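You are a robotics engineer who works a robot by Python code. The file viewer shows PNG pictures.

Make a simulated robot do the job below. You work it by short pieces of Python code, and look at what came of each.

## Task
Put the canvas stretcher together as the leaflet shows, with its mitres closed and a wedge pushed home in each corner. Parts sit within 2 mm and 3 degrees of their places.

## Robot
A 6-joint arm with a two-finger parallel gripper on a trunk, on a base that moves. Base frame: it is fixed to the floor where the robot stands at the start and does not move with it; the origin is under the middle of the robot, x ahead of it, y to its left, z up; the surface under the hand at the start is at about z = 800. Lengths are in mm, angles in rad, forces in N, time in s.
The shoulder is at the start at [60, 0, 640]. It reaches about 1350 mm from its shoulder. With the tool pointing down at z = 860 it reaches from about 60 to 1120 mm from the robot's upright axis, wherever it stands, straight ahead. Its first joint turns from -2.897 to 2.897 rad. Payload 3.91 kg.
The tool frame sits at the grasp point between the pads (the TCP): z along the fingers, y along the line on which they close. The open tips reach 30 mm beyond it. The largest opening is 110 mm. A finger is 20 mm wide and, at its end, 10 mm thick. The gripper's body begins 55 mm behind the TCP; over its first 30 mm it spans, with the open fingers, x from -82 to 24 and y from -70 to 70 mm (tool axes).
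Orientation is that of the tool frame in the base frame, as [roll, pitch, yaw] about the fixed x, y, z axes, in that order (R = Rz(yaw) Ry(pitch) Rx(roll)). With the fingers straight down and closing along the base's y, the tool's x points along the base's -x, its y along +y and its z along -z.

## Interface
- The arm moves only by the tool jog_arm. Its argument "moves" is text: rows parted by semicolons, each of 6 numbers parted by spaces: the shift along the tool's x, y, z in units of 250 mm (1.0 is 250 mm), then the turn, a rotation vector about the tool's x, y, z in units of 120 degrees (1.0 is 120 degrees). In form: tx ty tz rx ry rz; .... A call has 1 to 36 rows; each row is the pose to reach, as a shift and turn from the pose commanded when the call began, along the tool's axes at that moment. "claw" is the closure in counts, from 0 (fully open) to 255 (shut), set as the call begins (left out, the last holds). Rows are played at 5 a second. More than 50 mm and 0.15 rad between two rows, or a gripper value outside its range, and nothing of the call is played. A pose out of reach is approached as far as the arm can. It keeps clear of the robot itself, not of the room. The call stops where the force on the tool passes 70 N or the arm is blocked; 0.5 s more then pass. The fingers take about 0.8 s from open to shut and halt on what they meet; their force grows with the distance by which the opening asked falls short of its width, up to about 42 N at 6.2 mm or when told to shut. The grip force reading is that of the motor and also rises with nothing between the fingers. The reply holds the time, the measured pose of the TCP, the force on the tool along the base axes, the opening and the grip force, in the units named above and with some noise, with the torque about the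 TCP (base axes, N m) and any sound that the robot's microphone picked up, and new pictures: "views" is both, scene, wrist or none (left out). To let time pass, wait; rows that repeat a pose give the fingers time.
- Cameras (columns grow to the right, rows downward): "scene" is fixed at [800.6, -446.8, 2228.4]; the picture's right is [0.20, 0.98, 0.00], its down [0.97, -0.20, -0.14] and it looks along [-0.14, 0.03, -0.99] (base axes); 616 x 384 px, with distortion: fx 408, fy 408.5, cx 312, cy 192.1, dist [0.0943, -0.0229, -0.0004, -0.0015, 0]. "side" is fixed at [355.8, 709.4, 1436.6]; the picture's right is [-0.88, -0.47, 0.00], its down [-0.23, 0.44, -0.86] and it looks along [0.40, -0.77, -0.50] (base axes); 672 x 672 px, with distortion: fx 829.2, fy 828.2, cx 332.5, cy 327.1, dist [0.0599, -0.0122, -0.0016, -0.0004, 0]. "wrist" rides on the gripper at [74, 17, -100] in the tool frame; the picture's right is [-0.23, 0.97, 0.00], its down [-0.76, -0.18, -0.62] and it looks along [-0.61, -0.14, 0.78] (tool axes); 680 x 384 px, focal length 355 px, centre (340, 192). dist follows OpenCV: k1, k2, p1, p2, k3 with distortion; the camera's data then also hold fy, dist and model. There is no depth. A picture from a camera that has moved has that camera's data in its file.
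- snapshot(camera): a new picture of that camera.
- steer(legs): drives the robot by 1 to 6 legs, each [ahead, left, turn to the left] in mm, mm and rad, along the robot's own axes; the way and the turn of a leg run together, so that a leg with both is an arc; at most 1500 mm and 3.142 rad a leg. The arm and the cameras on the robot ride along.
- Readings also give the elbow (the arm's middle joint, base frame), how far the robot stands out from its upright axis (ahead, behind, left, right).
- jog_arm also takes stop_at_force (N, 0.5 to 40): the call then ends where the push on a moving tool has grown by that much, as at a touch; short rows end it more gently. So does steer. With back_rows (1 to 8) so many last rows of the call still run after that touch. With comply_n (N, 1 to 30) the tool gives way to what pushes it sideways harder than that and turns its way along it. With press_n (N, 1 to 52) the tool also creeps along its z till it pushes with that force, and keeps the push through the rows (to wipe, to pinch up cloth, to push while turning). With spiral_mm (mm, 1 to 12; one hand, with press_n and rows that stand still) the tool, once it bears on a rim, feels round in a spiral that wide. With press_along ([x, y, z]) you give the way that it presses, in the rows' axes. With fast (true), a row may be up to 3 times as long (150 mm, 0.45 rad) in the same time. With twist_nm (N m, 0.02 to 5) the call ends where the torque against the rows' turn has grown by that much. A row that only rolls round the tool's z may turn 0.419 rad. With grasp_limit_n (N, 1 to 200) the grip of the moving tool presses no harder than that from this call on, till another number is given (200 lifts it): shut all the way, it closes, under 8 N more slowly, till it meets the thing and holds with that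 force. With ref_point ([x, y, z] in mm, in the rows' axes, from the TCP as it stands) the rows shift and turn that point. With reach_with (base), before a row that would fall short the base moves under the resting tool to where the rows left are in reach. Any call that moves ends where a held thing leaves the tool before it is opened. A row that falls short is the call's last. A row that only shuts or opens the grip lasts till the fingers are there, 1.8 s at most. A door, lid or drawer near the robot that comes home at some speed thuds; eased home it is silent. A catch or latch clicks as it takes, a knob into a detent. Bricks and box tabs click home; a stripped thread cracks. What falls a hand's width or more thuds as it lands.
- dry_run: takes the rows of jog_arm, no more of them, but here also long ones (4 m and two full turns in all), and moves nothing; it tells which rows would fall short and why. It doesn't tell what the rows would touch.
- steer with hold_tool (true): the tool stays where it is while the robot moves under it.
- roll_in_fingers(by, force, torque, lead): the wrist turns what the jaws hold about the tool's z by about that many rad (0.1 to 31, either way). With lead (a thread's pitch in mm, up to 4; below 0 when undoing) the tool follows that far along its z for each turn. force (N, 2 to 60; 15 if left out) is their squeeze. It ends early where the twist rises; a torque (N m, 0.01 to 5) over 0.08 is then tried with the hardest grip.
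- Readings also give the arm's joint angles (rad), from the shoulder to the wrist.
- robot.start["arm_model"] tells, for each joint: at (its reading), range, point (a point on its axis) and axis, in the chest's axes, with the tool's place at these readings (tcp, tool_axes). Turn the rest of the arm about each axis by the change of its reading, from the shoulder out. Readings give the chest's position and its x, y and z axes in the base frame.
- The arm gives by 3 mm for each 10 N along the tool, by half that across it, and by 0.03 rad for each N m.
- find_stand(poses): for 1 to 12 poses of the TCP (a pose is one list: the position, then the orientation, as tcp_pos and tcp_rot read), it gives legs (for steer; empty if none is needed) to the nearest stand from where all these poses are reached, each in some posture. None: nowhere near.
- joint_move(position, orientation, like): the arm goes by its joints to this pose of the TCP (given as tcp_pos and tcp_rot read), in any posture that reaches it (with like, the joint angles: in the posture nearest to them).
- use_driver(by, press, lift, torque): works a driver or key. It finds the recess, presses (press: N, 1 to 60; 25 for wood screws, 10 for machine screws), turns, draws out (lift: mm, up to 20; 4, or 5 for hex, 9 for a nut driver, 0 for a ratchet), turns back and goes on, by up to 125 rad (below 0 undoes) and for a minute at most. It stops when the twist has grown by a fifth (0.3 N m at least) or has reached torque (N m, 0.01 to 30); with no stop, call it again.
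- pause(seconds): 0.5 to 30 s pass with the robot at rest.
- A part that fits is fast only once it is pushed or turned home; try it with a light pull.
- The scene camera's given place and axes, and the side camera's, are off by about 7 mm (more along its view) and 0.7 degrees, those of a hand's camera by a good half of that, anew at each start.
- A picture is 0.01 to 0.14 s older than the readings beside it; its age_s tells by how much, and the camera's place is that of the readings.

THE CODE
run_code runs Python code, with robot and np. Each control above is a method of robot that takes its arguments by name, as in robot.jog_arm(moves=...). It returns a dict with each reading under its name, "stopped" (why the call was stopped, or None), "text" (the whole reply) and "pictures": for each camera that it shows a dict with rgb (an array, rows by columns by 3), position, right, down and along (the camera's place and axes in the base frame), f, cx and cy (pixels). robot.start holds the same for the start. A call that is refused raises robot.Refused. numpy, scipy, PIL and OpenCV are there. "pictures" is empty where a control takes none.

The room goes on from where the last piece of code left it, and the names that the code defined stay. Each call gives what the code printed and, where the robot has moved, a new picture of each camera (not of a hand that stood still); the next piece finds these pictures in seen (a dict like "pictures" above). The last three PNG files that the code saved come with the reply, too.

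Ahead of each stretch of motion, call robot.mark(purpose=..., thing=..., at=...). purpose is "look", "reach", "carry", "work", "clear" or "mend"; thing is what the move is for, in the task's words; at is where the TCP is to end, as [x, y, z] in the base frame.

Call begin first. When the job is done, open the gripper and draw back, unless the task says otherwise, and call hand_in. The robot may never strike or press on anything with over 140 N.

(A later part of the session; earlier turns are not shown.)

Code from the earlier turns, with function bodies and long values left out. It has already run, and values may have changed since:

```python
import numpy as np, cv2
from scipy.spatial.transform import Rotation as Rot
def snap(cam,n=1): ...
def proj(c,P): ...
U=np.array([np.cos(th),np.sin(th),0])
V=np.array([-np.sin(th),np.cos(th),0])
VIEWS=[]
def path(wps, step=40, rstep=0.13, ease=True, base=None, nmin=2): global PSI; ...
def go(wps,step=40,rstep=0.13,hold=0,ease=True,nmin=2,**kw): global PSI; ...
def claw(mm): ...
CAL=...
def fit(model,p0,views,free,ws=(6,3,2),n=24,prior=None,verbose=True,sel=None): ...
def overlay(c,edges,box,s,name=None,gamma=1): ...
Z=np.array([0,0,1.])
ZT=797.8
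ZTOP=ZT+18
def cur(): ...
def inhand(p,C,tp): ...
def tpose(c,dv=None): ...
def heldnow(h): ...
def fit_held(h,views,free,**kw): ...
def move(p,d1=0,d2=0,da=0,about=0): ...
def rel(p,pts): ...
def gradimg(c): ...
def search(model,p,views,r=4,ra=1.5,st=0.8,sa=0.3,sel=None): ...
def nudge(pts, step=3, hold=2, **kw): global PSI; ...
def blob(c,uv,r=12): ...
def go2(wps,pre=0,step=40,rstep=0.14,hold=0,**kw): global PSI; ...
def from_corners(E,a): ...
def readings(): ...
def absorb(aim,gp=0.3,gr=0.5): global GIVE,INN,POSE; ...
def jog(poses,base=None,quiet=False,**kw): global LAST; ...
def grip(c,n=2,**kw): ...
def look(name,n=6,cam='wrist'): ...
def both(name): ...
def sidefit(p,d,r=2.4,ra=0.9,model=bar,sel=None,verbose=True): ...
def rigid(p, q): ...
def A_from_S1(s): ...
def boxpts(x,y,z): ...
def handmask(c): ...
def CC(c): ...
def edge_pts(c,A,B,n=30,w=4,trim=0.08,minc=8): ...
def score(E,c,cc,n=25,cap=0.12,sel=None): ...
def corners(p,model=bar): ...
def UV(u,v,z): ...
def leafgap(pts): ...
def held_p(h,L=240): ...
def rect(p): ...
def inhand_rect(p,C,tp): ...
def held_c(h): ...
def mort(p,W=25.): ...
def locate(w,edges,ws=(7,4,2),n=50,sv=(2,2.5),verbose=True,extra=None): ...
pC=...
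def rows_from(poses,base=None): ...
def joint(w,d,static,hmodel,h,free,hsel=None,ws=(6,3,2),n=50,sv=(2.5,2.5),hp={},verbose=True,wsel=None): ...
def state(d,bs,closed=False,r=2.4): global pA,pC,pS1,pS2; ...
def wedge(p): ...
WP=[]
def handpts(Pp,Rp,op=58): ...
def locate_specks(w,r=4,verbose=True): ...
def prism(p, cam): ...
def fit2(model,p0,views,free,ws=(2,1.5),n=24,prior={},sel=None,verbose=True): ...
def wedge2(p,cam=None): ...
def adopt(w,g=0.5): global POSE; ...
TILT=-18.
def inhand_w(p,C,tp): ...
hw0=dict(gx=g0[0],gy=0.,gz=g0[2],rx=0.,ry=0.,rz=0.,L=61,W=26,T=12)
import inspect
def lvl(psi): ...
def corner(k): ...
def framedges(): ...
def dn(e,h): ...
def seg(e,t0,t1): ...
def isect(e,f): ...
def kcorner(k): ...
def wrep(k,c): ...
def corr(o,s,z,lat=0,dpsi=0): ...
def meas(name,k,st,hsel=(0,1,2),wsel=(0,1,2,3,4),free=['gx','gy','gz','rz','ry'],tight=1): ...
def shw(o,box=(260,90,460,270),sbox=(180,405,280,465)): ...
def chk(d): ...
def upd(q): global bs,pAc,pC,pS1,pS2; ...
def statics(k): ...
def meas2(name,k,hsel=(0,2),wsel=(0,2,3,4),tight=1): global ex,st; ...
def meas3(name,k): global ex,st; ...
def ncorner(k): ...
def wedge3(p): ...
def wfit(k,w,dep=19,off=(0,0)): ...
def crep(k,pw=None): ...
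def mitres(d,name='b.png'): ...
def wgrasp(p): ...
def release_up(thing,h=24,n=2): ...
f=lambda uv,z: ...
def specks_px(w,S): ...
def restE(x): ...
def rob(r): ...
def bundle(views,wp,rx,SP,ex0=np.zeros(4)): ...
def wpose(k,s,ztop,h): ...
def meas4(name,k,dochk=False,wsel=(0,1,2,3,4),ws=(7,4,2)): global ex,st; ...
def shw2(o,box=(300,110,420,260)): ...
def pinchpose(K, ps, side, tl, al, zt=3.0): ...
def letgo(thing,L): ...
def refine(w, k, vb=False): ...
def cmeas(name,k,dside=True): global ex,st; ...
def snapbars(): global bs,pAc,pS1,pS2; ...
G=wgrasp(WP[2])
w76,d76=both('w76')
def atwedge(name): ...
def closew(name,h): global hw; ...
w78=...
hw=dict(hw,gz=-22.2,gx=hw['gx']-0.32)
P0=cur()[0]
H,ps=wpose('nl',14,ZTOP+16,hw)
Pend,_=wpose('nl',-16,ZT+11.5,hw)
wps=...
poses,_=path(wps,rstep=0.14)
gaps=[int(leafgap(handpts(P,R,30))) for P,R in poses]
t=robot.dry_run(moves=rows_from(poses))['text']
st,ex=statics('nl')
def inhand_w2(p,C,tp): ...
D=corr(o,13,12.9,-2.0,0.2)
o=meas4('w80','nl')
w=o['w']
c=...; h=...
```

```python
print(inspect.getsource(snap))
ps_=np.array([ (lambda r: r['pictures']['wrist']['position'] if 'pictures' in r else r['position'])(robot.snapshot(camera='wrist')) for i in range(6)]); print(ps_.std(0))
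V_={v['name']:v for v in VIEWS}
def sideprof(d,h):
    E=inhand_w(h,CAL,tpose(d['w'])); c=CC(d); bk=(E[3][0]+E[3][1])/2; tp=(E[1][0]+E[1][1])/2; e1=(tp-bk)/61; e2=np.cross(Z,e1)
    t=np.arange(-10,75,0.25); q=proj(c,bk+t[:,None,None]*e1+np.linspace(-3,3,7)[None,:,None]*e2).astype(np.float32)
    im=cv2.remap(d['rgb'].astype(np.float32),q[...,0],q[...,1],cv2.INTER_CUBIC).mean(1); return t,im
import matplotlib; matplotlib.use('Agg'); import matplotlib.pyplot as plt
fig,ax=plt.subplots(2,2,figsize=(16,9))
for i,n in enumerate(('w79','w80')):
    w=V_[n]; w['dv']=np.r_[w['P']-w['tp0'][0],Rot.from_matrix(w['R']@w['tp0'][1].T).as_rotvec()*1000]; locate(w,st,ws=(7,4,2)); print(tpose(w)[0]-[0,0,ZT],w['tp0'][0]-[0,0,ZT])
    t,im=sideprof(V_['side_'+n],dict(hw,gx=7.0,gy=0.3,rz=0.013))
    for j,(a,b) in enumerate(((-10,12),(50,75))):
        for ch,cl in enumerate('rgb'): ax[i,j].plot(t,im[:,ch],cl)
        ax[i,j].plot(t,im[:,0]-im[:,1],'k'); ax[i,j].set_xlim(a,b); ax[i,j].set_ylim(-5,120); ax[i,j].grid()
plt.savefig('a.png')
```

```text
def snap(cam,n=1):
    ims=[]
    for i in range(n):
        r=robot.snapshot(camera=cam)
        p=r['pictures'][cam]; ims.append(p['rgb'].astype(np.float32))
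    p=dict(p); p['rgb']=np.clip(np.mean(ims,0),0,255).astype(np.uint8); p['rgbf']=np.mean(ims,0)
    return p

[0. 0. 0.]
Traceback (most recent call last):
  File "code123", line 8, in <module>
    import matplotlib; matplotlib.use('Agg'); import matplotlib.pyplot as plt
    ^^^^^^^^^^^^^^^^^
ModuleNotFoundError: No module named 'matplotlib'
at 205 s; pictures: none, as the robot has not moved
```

```python
def sideprof(d,h):
    E=inhand_w(h,CAL,tpose(d['w'])); c=CC(d); bk=(E[3][0]+E[3][1])/2; tp=(E[1][0]+E[1][1])/2; e1=(tp-bk)/61; e2=np.cross(Z,e1)
    t=np.arange(-10,75,1.); q=proj(c,bk+t[:,None,None]*e1+np.linspace(-3,3,7)[None,:,None]*e2).astype(np.float32)
    im=cv2.remap(d['rgb'].astype(np.float32),q[...,0],q[...,1],cv2.INTER_CUBIC).mean(1); return t,im
np.set_printoptions(linewidth=200)
for i,n in enumerate(('w79','w80')):
    w=V_[n]; w['dv']=np.r_[w['P']-w['tp0'][0],Rot.from_matrix(w['R']@w['tp0'][1].T).as_rotvec()*1000]; locate(w,st,ws=(7,4,2)); print(tpose(w)[0]-[0,0,ZT],w['tp0'][0]-[0,0,ZT],w['P']-[0,0,ZT])
    t,im=sideprof(V_['side_'+n],dict(hw,gx=7.0,gy=0.3,rz=0.013))
    for a,b in ((-6,9),(55,73)):
        m=(t>=a)&(t<=b); print('t  ',t[m].astype(int)); print('G  ',im[m,1].astype(int)); print('R  ',im[m,0].astype(int)); print('R-G',(im[m,0]-im[m,1]).astype(int))
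```

```text
locate [ 0.1  0.8 -0.8  0.3  0.  -2.2] [(0, 18, -0.14), (1, 18, -0.14), (2, 32, 0.0), (3, 32, 0.0), (5, 17, -0.13)]
[773.7  48.9  55.9] [775.2  49.3  56.8] [773.6  48.1  56.8]
t   [-6 -5 -4 -3 -2 -1  0  1  2  3  4  5  6  7  8  9]
G   [72 71 70 70 70 64 54 41 32 29 30 31 33 34 35 37]
R   [73 72 71 71 72 69 62 52 46 45 47 50 52 53 56 58]
R-G [ 0  0  1  1  2  5  8 11 13 15 17 18 19 19 20 21]
t   [55 56 57 58 59 60 61 62 63 64 65 66 67 68 69 70 71 72 73]
G   [58 58 58 58 61 64 63 57 49 43 43 44 48 53 55 56 57 58 59]
R   [92 92 93 93 95 98 97 90 80 71 67 63 61 61 60 59 59 60 61]
R-G [34 34 34 34 34 34 33 32 31 28 24 18 12  8  4  2  1  1  1]
locate [-0.6 -0.  -0.2 -2.2  1.9  2.2] [(0, 15, -0.33), (1, 20, -0.31), (2, 20, 0.05), (3, 36, 0.16), (4, 8, -0.61), (5, 24, -0.25)]
[771.5  47.8  35.8] [771.   48.6  36.9] [772.   47.8  36. ]
t   [-6 -5 -4 -3 -2 -1  0  1  2  3  4  5  6  7  8  9]
G   [60 59 57 55 54 53 54 53 51 45 40 37 37 38 39 39]
R   [61 60 57 55 54 55 57 59 60 58 55 55 57 58 60 62]
R-G [ 0  0  0  0  0  1  2  5  8 12 15 17 19 20 21 22]
t   [55 56 57 58 59 60 61 62 63 64 65 66 67 68 69 70 71 72 73]
G   [ 54  54  53  52  51  51  51  51  47  38  40  57  87 120 138 150 151 151 150]
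R   [ 87  86  85  83  82  80  79  77  72  61  63  80 112 147 167 180 183 184 183]
R-G [32 32 31 31 30 29 28 26 24 23 22 23 24 26 28 30 31 32 32]
at 205 s; pictures: none, as the robot has not moved
```

```python
hw=dict(hw,gx=7.0,gy=0.3,rz=0.013); adopt(V_['w80'],0.7); Lk=o['L']
D=Lk@[5.9,1.2,-1.55]
r=nudge([(D*[.5,.5,0.9],0),(D,0)],step=3,hold=2)
o=meas4('w81','nl',ws=(5,3,2))
def sideback(o):
    t,im=sideprof(o['d'],o['h']); rg=im[:,0]-im[:,1]; m=(t>-6)&(t<9); lo=rg[(t>-7)&(t<-3)].mean(); hi=rg[(t>6)&(t<9)].mean()
    tb=np.interp((lo+hi)/2,np.maximum.accumulate(rg[m]),t[m]); print('side: back edge offset %.2f -> dz %.2f'%(tb,-tb/1.46*0.55)); return tb
sideback(o); shw2(o)
```

```text
t 205.9 P [768.6  52.5 833.3] uv [704.2 312.2] psi 112.45 z-axis [-0.117, 0.2811] F [0.1, 0.4, 0.1] T [0.01, -0.01, 0.0] op 24.3 gf 41.4 stop None
   > mean force: [-0.22, 0.34, 0.08]
   reading-aim [ 1.2 -0.8 -0.8]
joint [-1.022, 0.612, -1.055, 1.481, -0.525, -1.463, -0.055, -0.007, -0.002] [('s', 0, 16, -0.11), ('s', 1, 20, -0.08), ('s', 2, 20, -0.02), ('s', 3, 34, 0.01), ('s', 4, 5, 0.64), ('s', 5, 21, 0.05), ('hw', 0, 43, 0.03), ('hw', 1, 50, -0.08), ('hw', 2, 28, 0.02), ('hw', 3, 46, -0.16), ('hw', 4, 33, 0.35)]
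{'s': 6.94, 'lat': -0.1, 'latb': 0.45, 'back': 67.94, 'yaw': -0.52, 'zt': 10.57, 'zb': 10.79, 'roll': -0.01}
side: back edge offset 1.15 -> dz -0.43
at 206 s; pictures: scene, wrist, side, a.png
```

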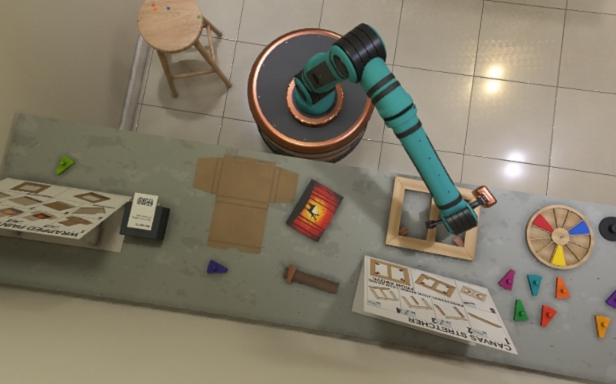

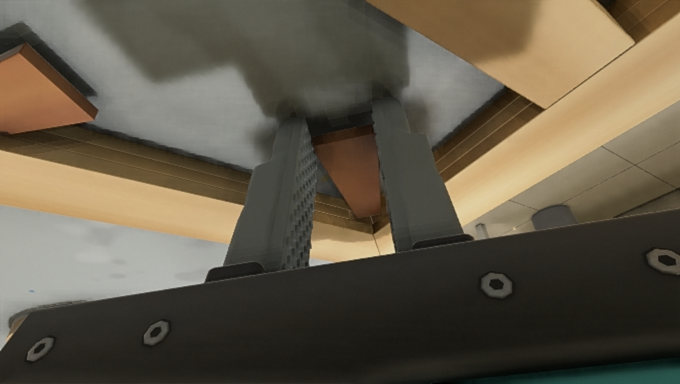

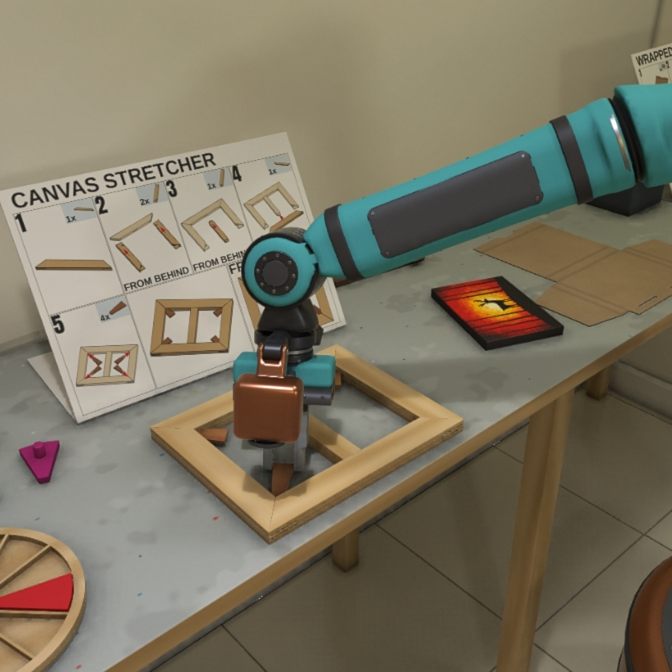

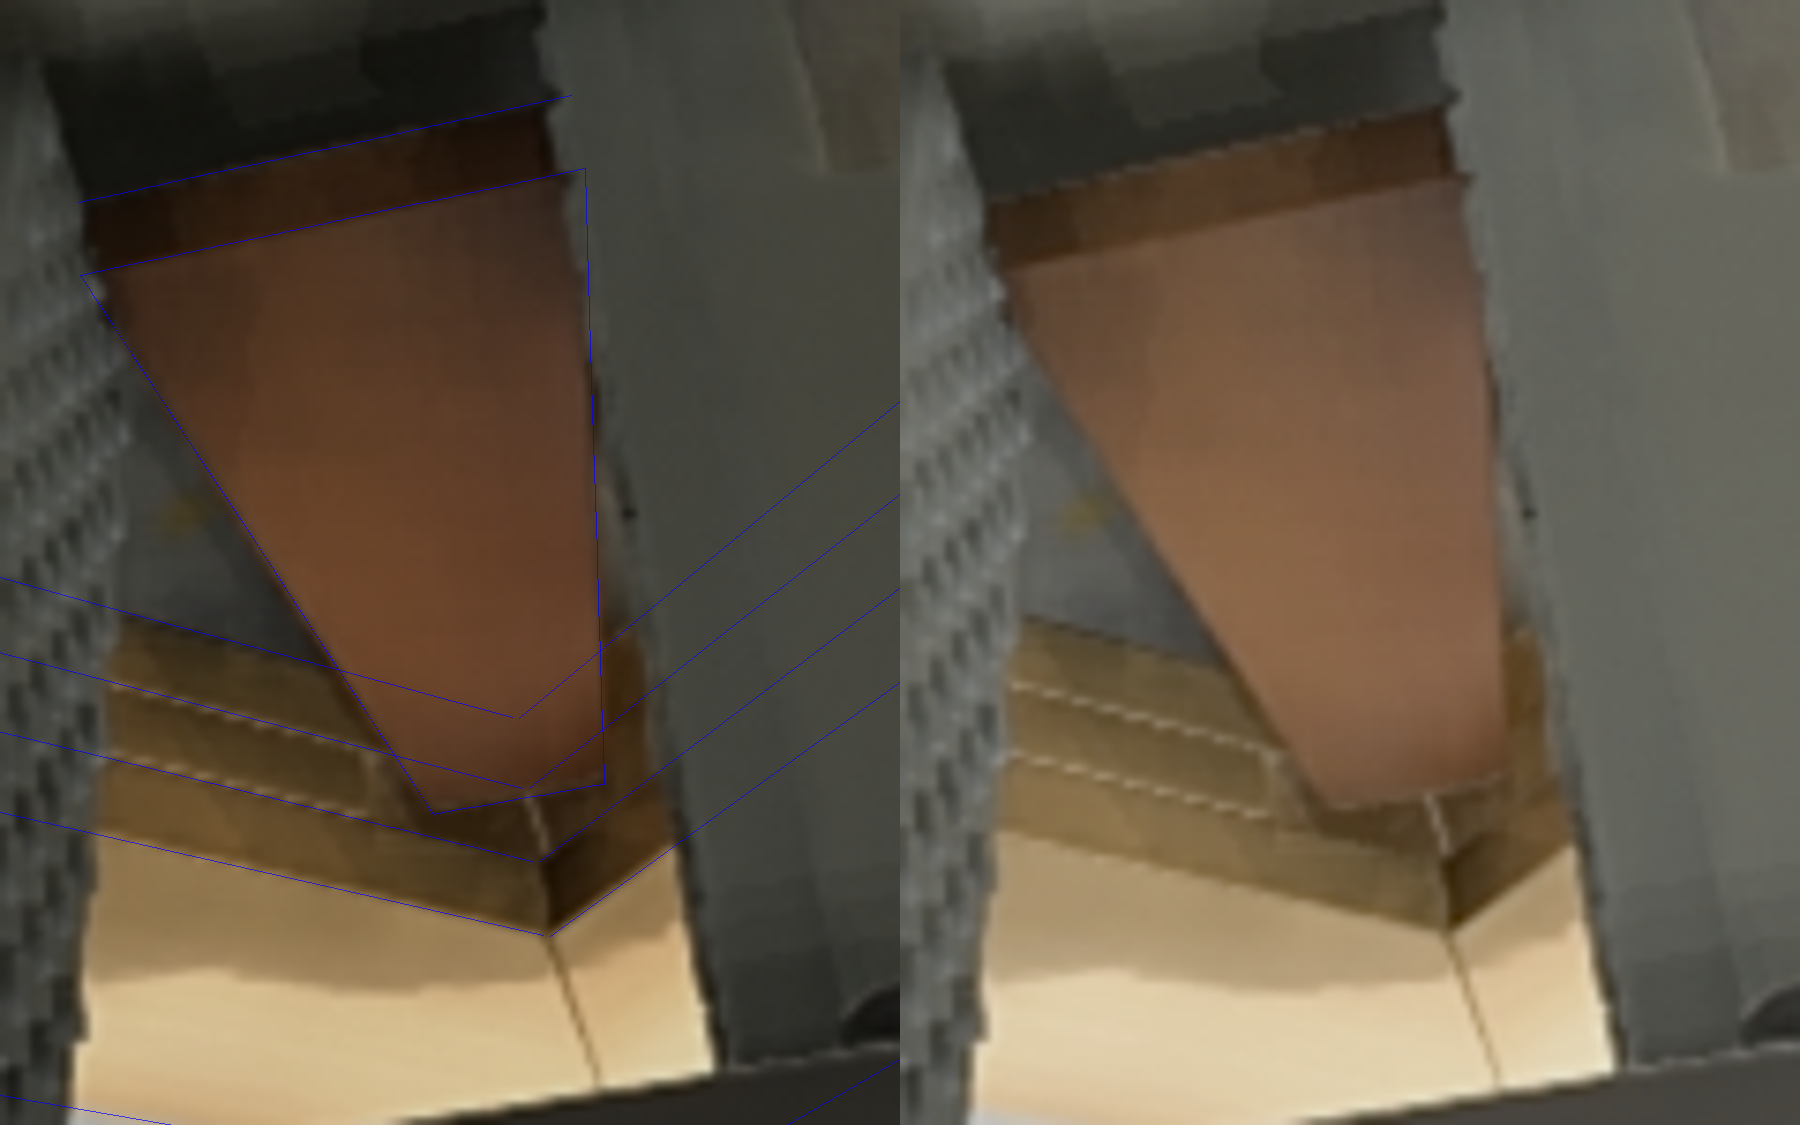

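```python
adopt(o['w'],0.7)
r=nudge([(Lk@[0.3,0,0.95],0.15)],step=3,hold=2)
o=meas4('w82','nl',ws=(5,3,2)); sideback(o); shw2(o)
```

```text
t 206.6 P [768.1  53.4 833.5] uv [703.5 312.9] psi 112.53 z-axis [-0.1165, 0.282] F [0.1, -0.2, -0.8] T [-0.02, -0.01, 0.02] op 24.3 gf 42.1 stop None
   > mean force: [-0.04, 0.02, 0.02]
   reading-aim [ 1.3  0.7 -0.1]
joint [-0.876, 0.656, -0.908, 0.62, 0.768, -1.373, -0.048, -0.028, -0.002] [('s', 0, 16, -0.16), ('s', 1, 20, -0.14), ('s', 2, 21, -0.04), ('s', 3, 34, 0.04), ('s', 4, 4, -0.33), ('s', 5, 21, -0.07), ('hw', 0, 42, -0.04), ('hw', 1, 47, -0.0), ('hw', 2, 29, 0.04), ('hw', 3, 46, -0.15), ('hw', 4, 35, 0.35)]
{'s': 5.93, 'lat': -0.15, 'latb': 0.34, 'back': 66.92, 'yaw': -0.47, 'zt': 10.91, 'zb': 11.11, 'roll': 0.0}
side: back edge offset 1.54 -> dz -0.58
at 207 s; pictures: scene, wrist, side, a.png
```

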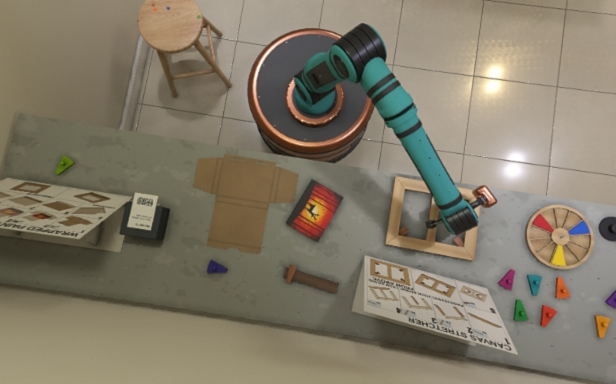

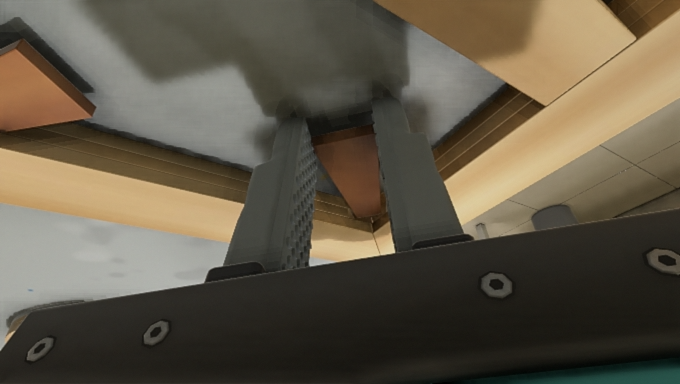

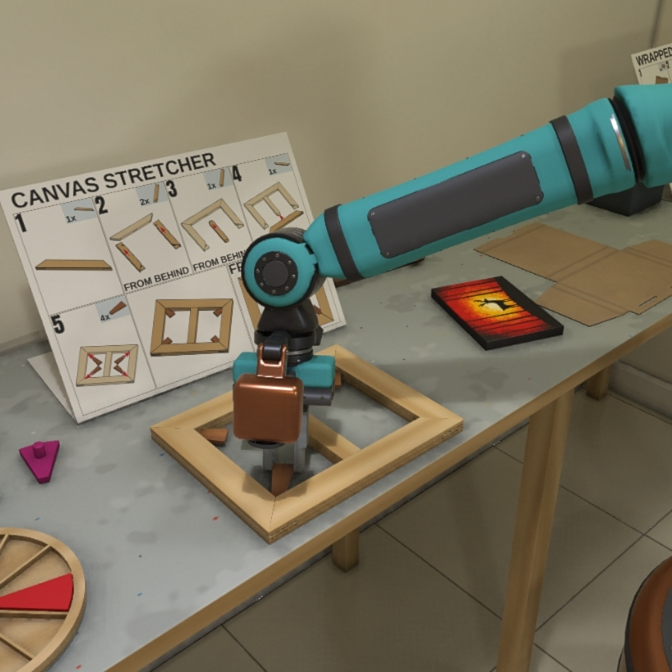

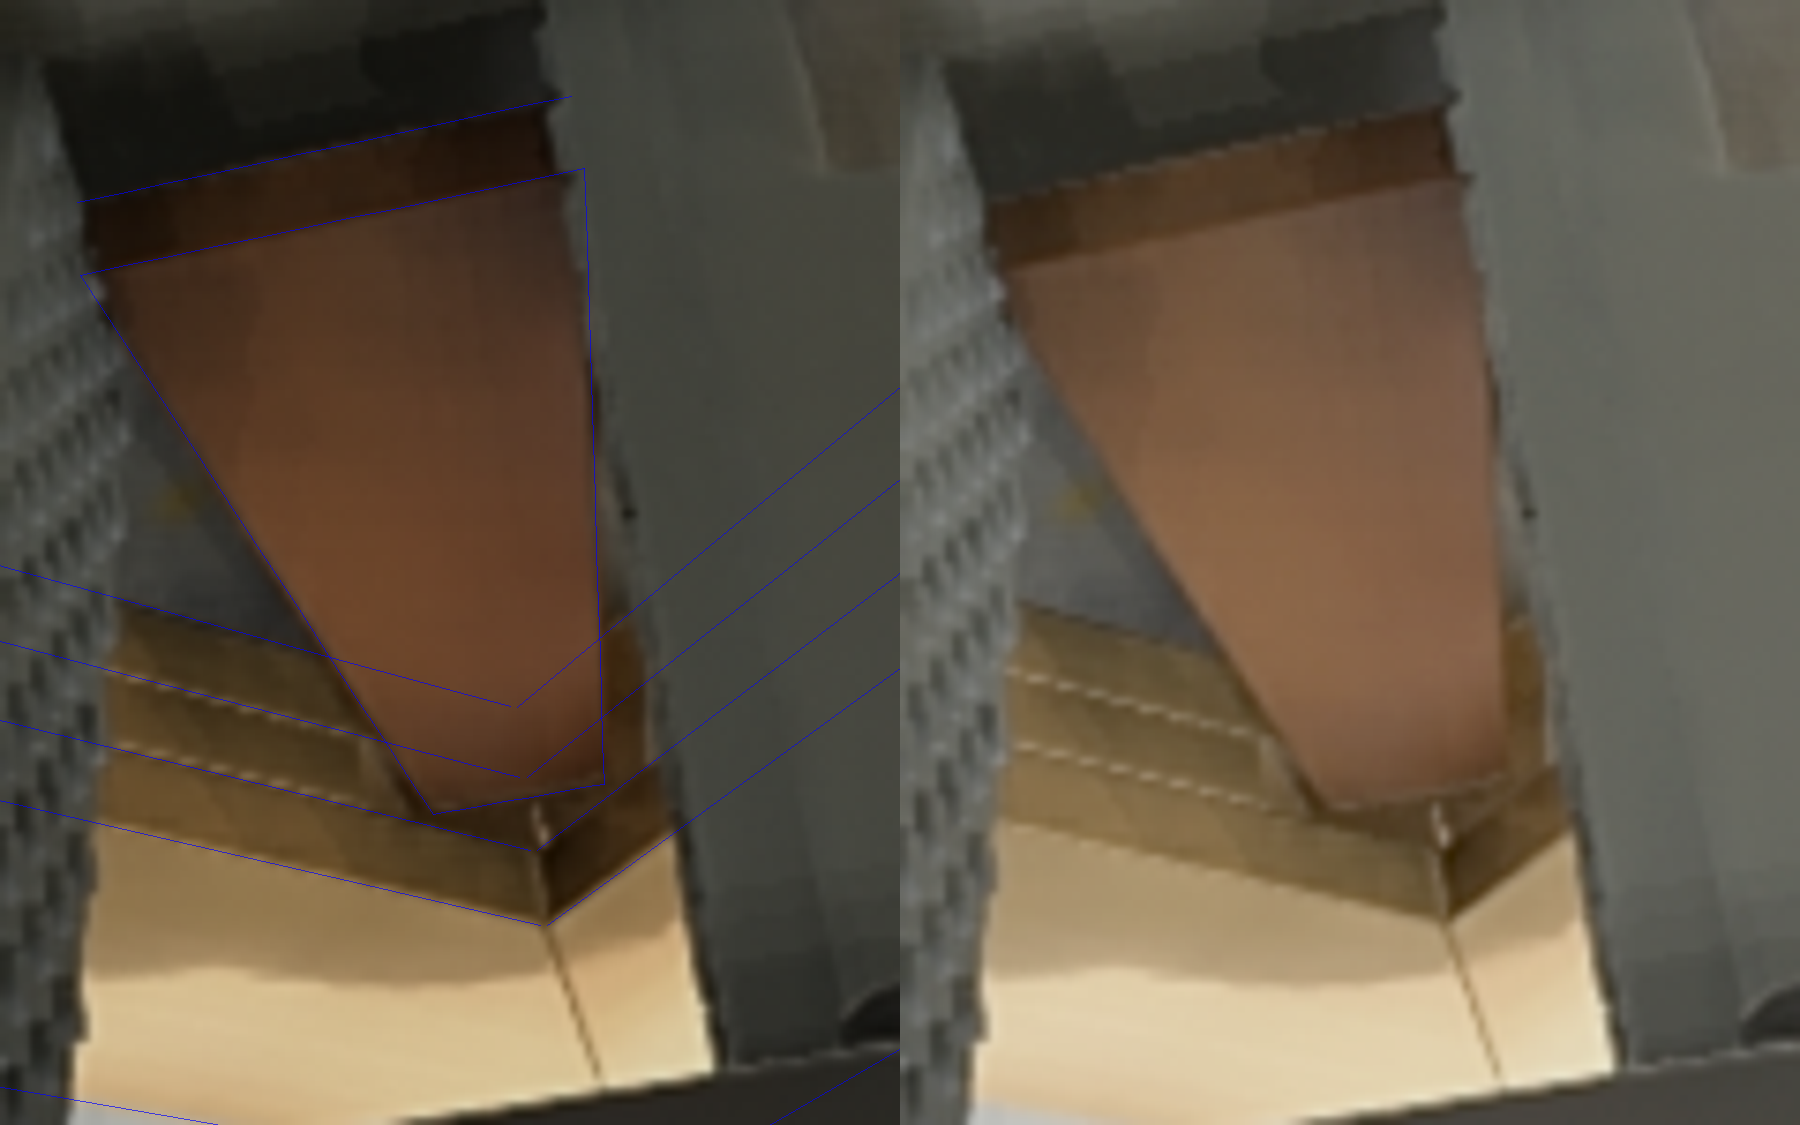

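```python
adopt(o['w'],0.7)
r=nudge([(Lk@[-0.3,0,0.7],0.1)],step=3,hold=2)
o=meas4('w83','nl',ws=(5,3,2)); sideback(o); shw2(o)
```

```text
t 207.3 P [768.1  53.5 833.7] uv [703.5 312.9] psi 112.51 z-axis [-0.1168, 0.2814] F [0.0, -0.7, 0.1] T [0.02, 0.01, -0.03] op 24.3 gf 42.0 stop None
   > mean force: [-0.3, 0.49, 0.19]
   reading-aim [ 1.6 -0.5  0.7]
joint [-0.535, 0.351, 0.536, 0.988, 0.242, -1.216, -0.041, -0.063, -0.001] [('s', 0, 16, -0.16), ('s', 1, 21, -0.14), ('s', 2, 22, -0.03), ('s', 3, 34, 0.03), ('s', 4, 4, 0.09), ('s', 5, 20, -0.03), ('hw', 0, 44, -0.05), ('hw', 1, 46, -0.13), ('hw', 2, 28, -0.06), ('hw', 3, 46, -0.22), ('hw', 4, 38, 0.35)]
{'s': 6.28, 'lat': -0.28, 'latb': 0.12, 'back': 67.28, 'yaw': -0.38, 'zt': 12.61, 'zb': 12.82, 'roll': 0.0}
side: back edge offset 1.03 -> dz -0.39
at 207 s; pictures: scene, wrist, side, a.png
```

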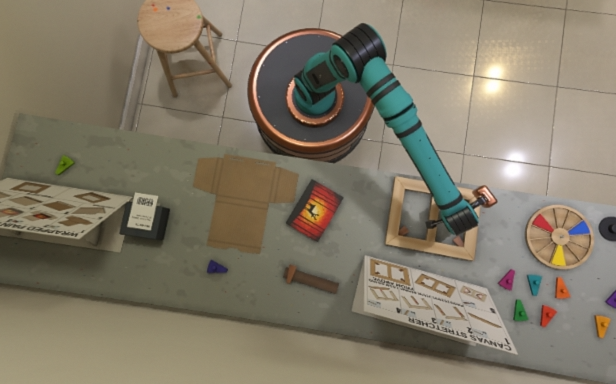

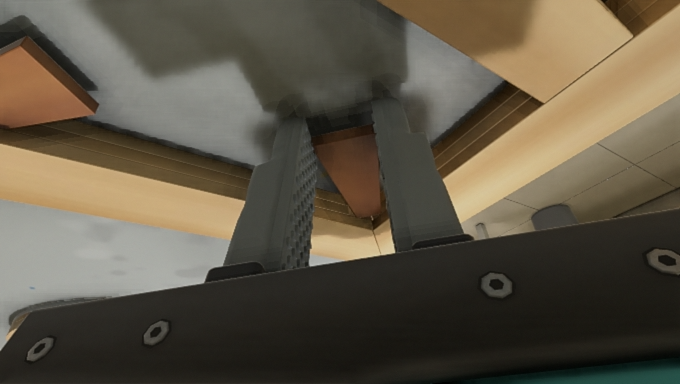

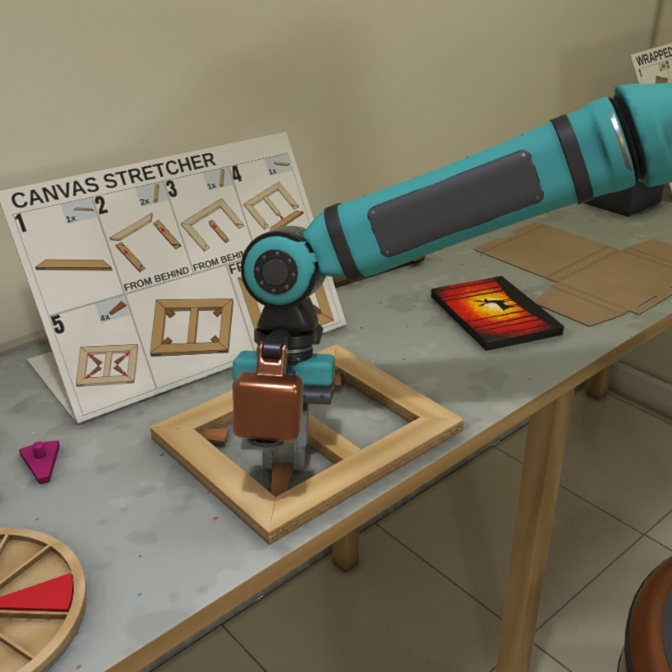

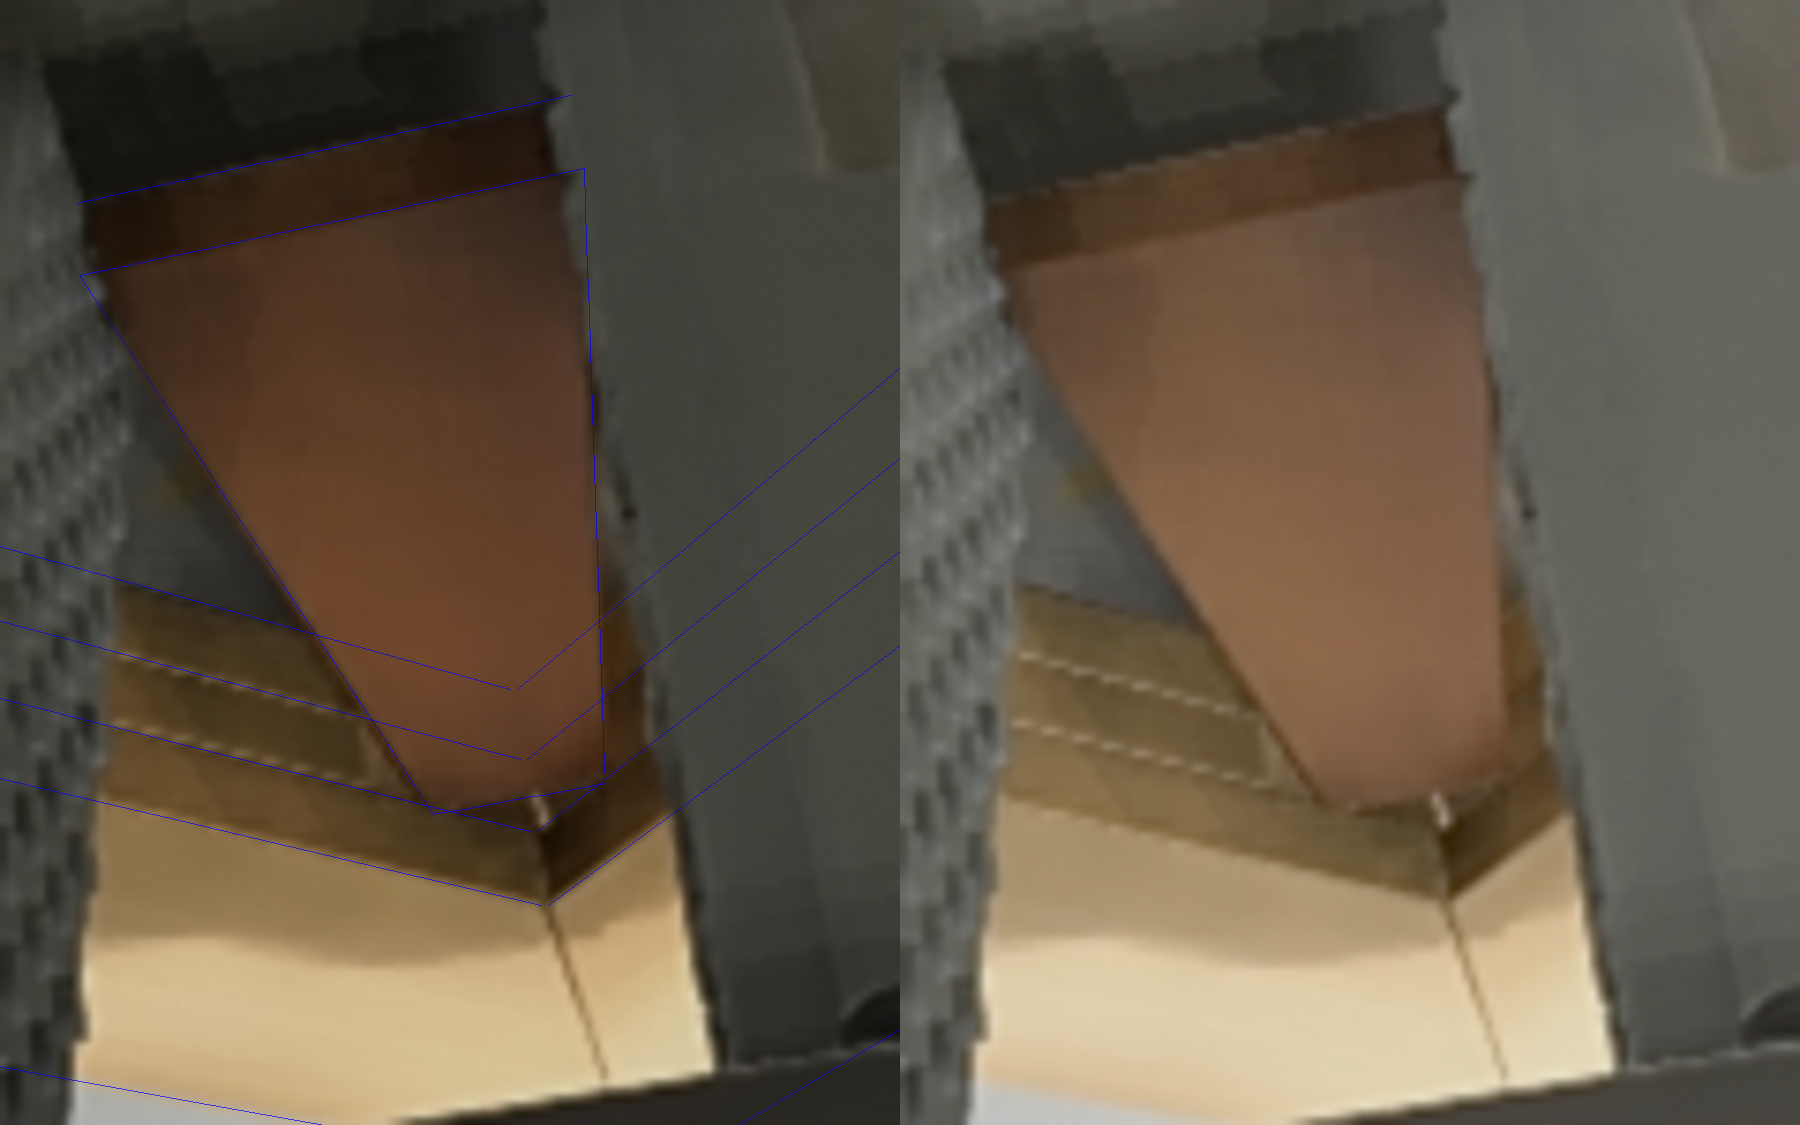

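```python
adopt(o['w'],0.7)
robot.mark(purpose='work',thing='push the third wedge into the near left corner',at=[float(x) for x in Pend])
r=nudge([(Lk@[0.1,0,-0.7],0),(Lk@[0.6,0,-1.0],0),(Lk@[1.4,0.1,-1.05],0),(Lk@[2.4,0.2,-1.1],0),(Lk@[3.4,0.2,-1.15],0)],step=3,hold=3)
o=meas4('w84','nl',dochk=True,wsel=(0,2,3,4),ws=(5,3,2)); sideback(o); shw2(o)
```

```text
t 209.0 P [766.5  56.1 833.3] uv [701.1 314.9] psi 112.46 z-axis [-0.1172, 0.2828] F [0.1, -0.9, -0.3] T [0.01, -0.03, 0.03] op 24.3 gf 42.0 stop None
   > mean force: [-0.05, -0.05, 0.17]
   reading-aim [ 1.1 -2.2  1. ]
A [-2.1 -0.7] was [-2.  -0.8] | B [239.7 237.9] was [239.6 237.7] | S1 [149.8 150.9] was [149.9 150.8] | S2 [-149.1 -149.9] was [-149.  -149.8] | C [-13.8 -13.6] was [-13.9 -13.2] | 
joint [-1.096, -1.073, -0.45, 0.074, -0.579, -1.364, -0.04, -0.037, -0.001] [('s', 0, 16, -0.11), ('s', 1, 20, -0.14), ('s', 2, 21, -0.03), ('s', 3, 33, 0.01), ('s', 5, 20, 0.04), ('hw', 0, 44, -0.03), ('hw', 2, 23, -0.01), ('hw', 3, 46, -0.16), ('hw', 4, 35, 0.36)]
{'s': 4.24, 'lat': 1.12, 'latb': 1.62, 'back': 65.24, 'yaw': -0.47, 'zt': 11.17, 'zb': 11.36, 'roll': -0.01}
side: back edge offset 1.63 -> dz -0.61
at 209 s; pictures: scene, wrist, side, a.png
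```

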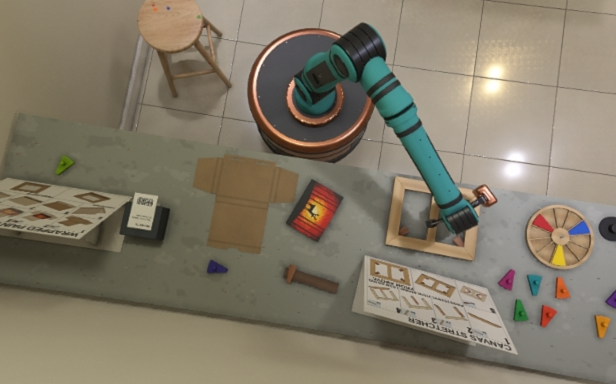

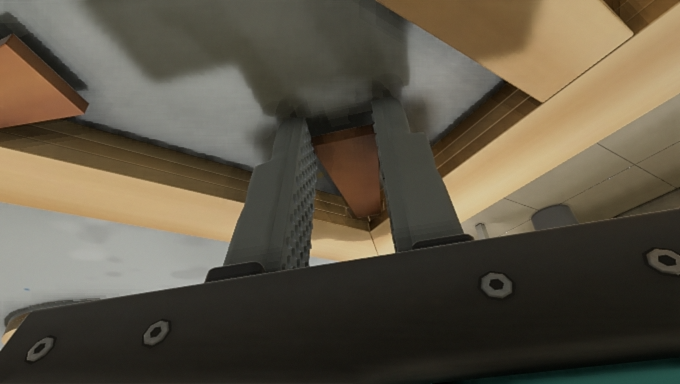

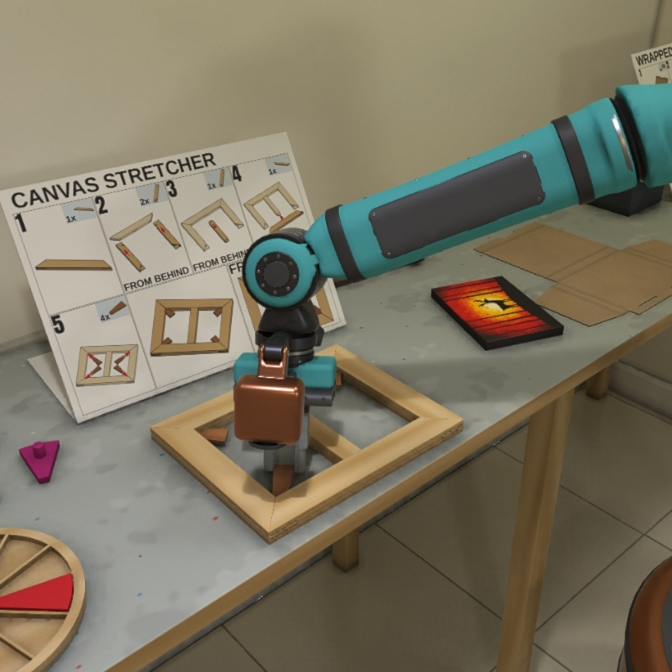

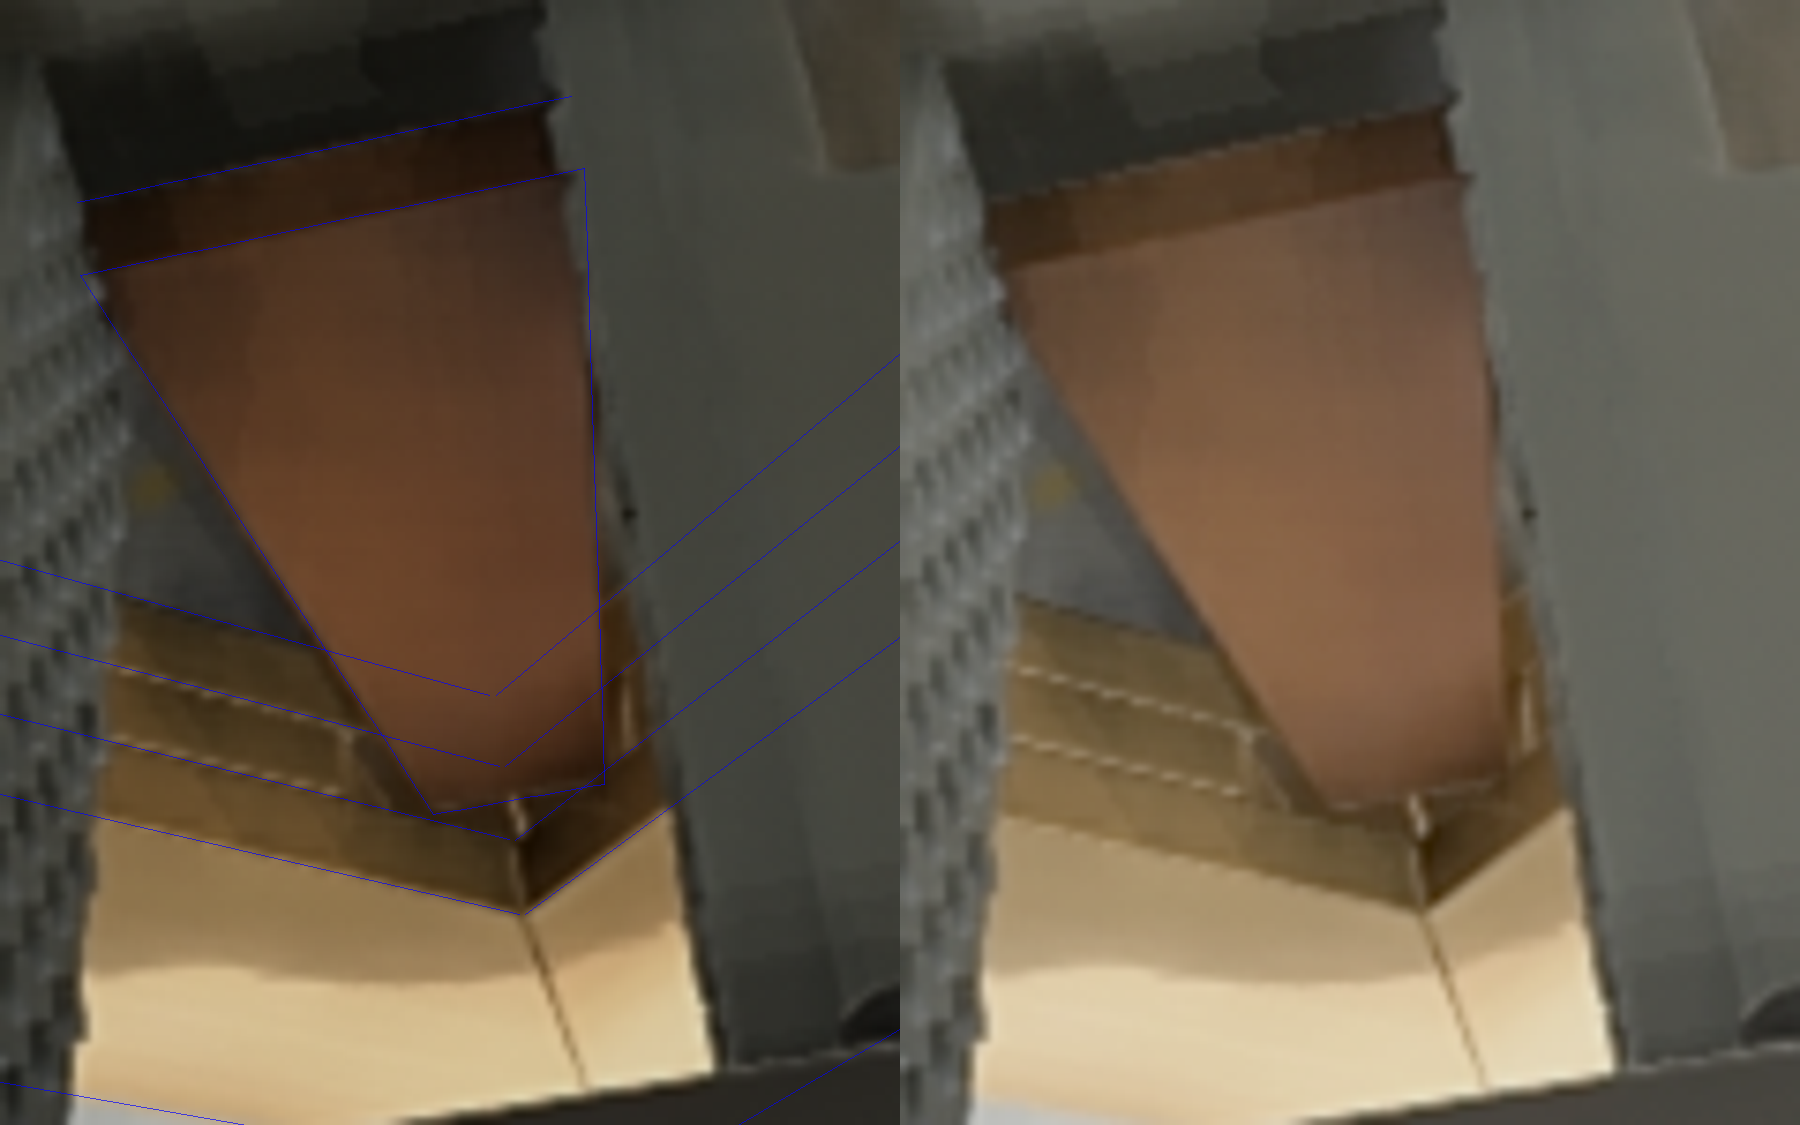

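```python
adopt(o['w'],0.7); pC=old_C=move(pC,0,0.2)
r=nudge([(Lk@[3,-0.5,0.1],0),(Lk@[10,-0.9,0.15],0.2)],step=2.5,hold=3)
o=meas4('w85','nl',dochk=True,wsel=(3,4),ws=(5,3,2)); shw2(o)
```

```text
t 210.7 P [763.2  65.  833.4] uv [694.9 322.1] psi 112.57 z-axis [-0.1174, 0.2822] F [0.8, -0.3, 0.0] T [-0.01, -0.02, 0.01] op 24.3 gf 41.6 stop None
   > mean force: [0.34, 0.04, -0.32]
   reading-aim [2.1 0.4 1.1]
A [-2.1 -0.7] was [-2.1 -0.7] | B [239.7 237.7] was [239.7 237.9] | S1 [150.4 150.8] was [149.8 150.9] | S2 [-149.1 -150. ] was [-149.1 -149.9] | C [-13.9 -13.4] was [-13.6 -13.4] | 
joint [-0.835, 0.321, -0.273, -0.315, -0.134, -1.423, -0.037, -0.0, -0.001] [('s', 0, 16, -0.14), ('s', 1, 19, -0.09), ('s', 2, 24, -0.04), ('s', 3, 32, 0.04), ('s', 5, 12, 0.03), ('hw', 3, 46, -0.18), ('hw', 4, 35, 0.35)]
{'s': -6.04, 'lat': 0.32, 'latb': 0.64, 'back': 54.96, 'yaw': -0.3, 'zt': 11.47, 'zb': 11.71, 'roll': 0.0}
at 211 s; pictures: scene, wrist, side, a.png
```

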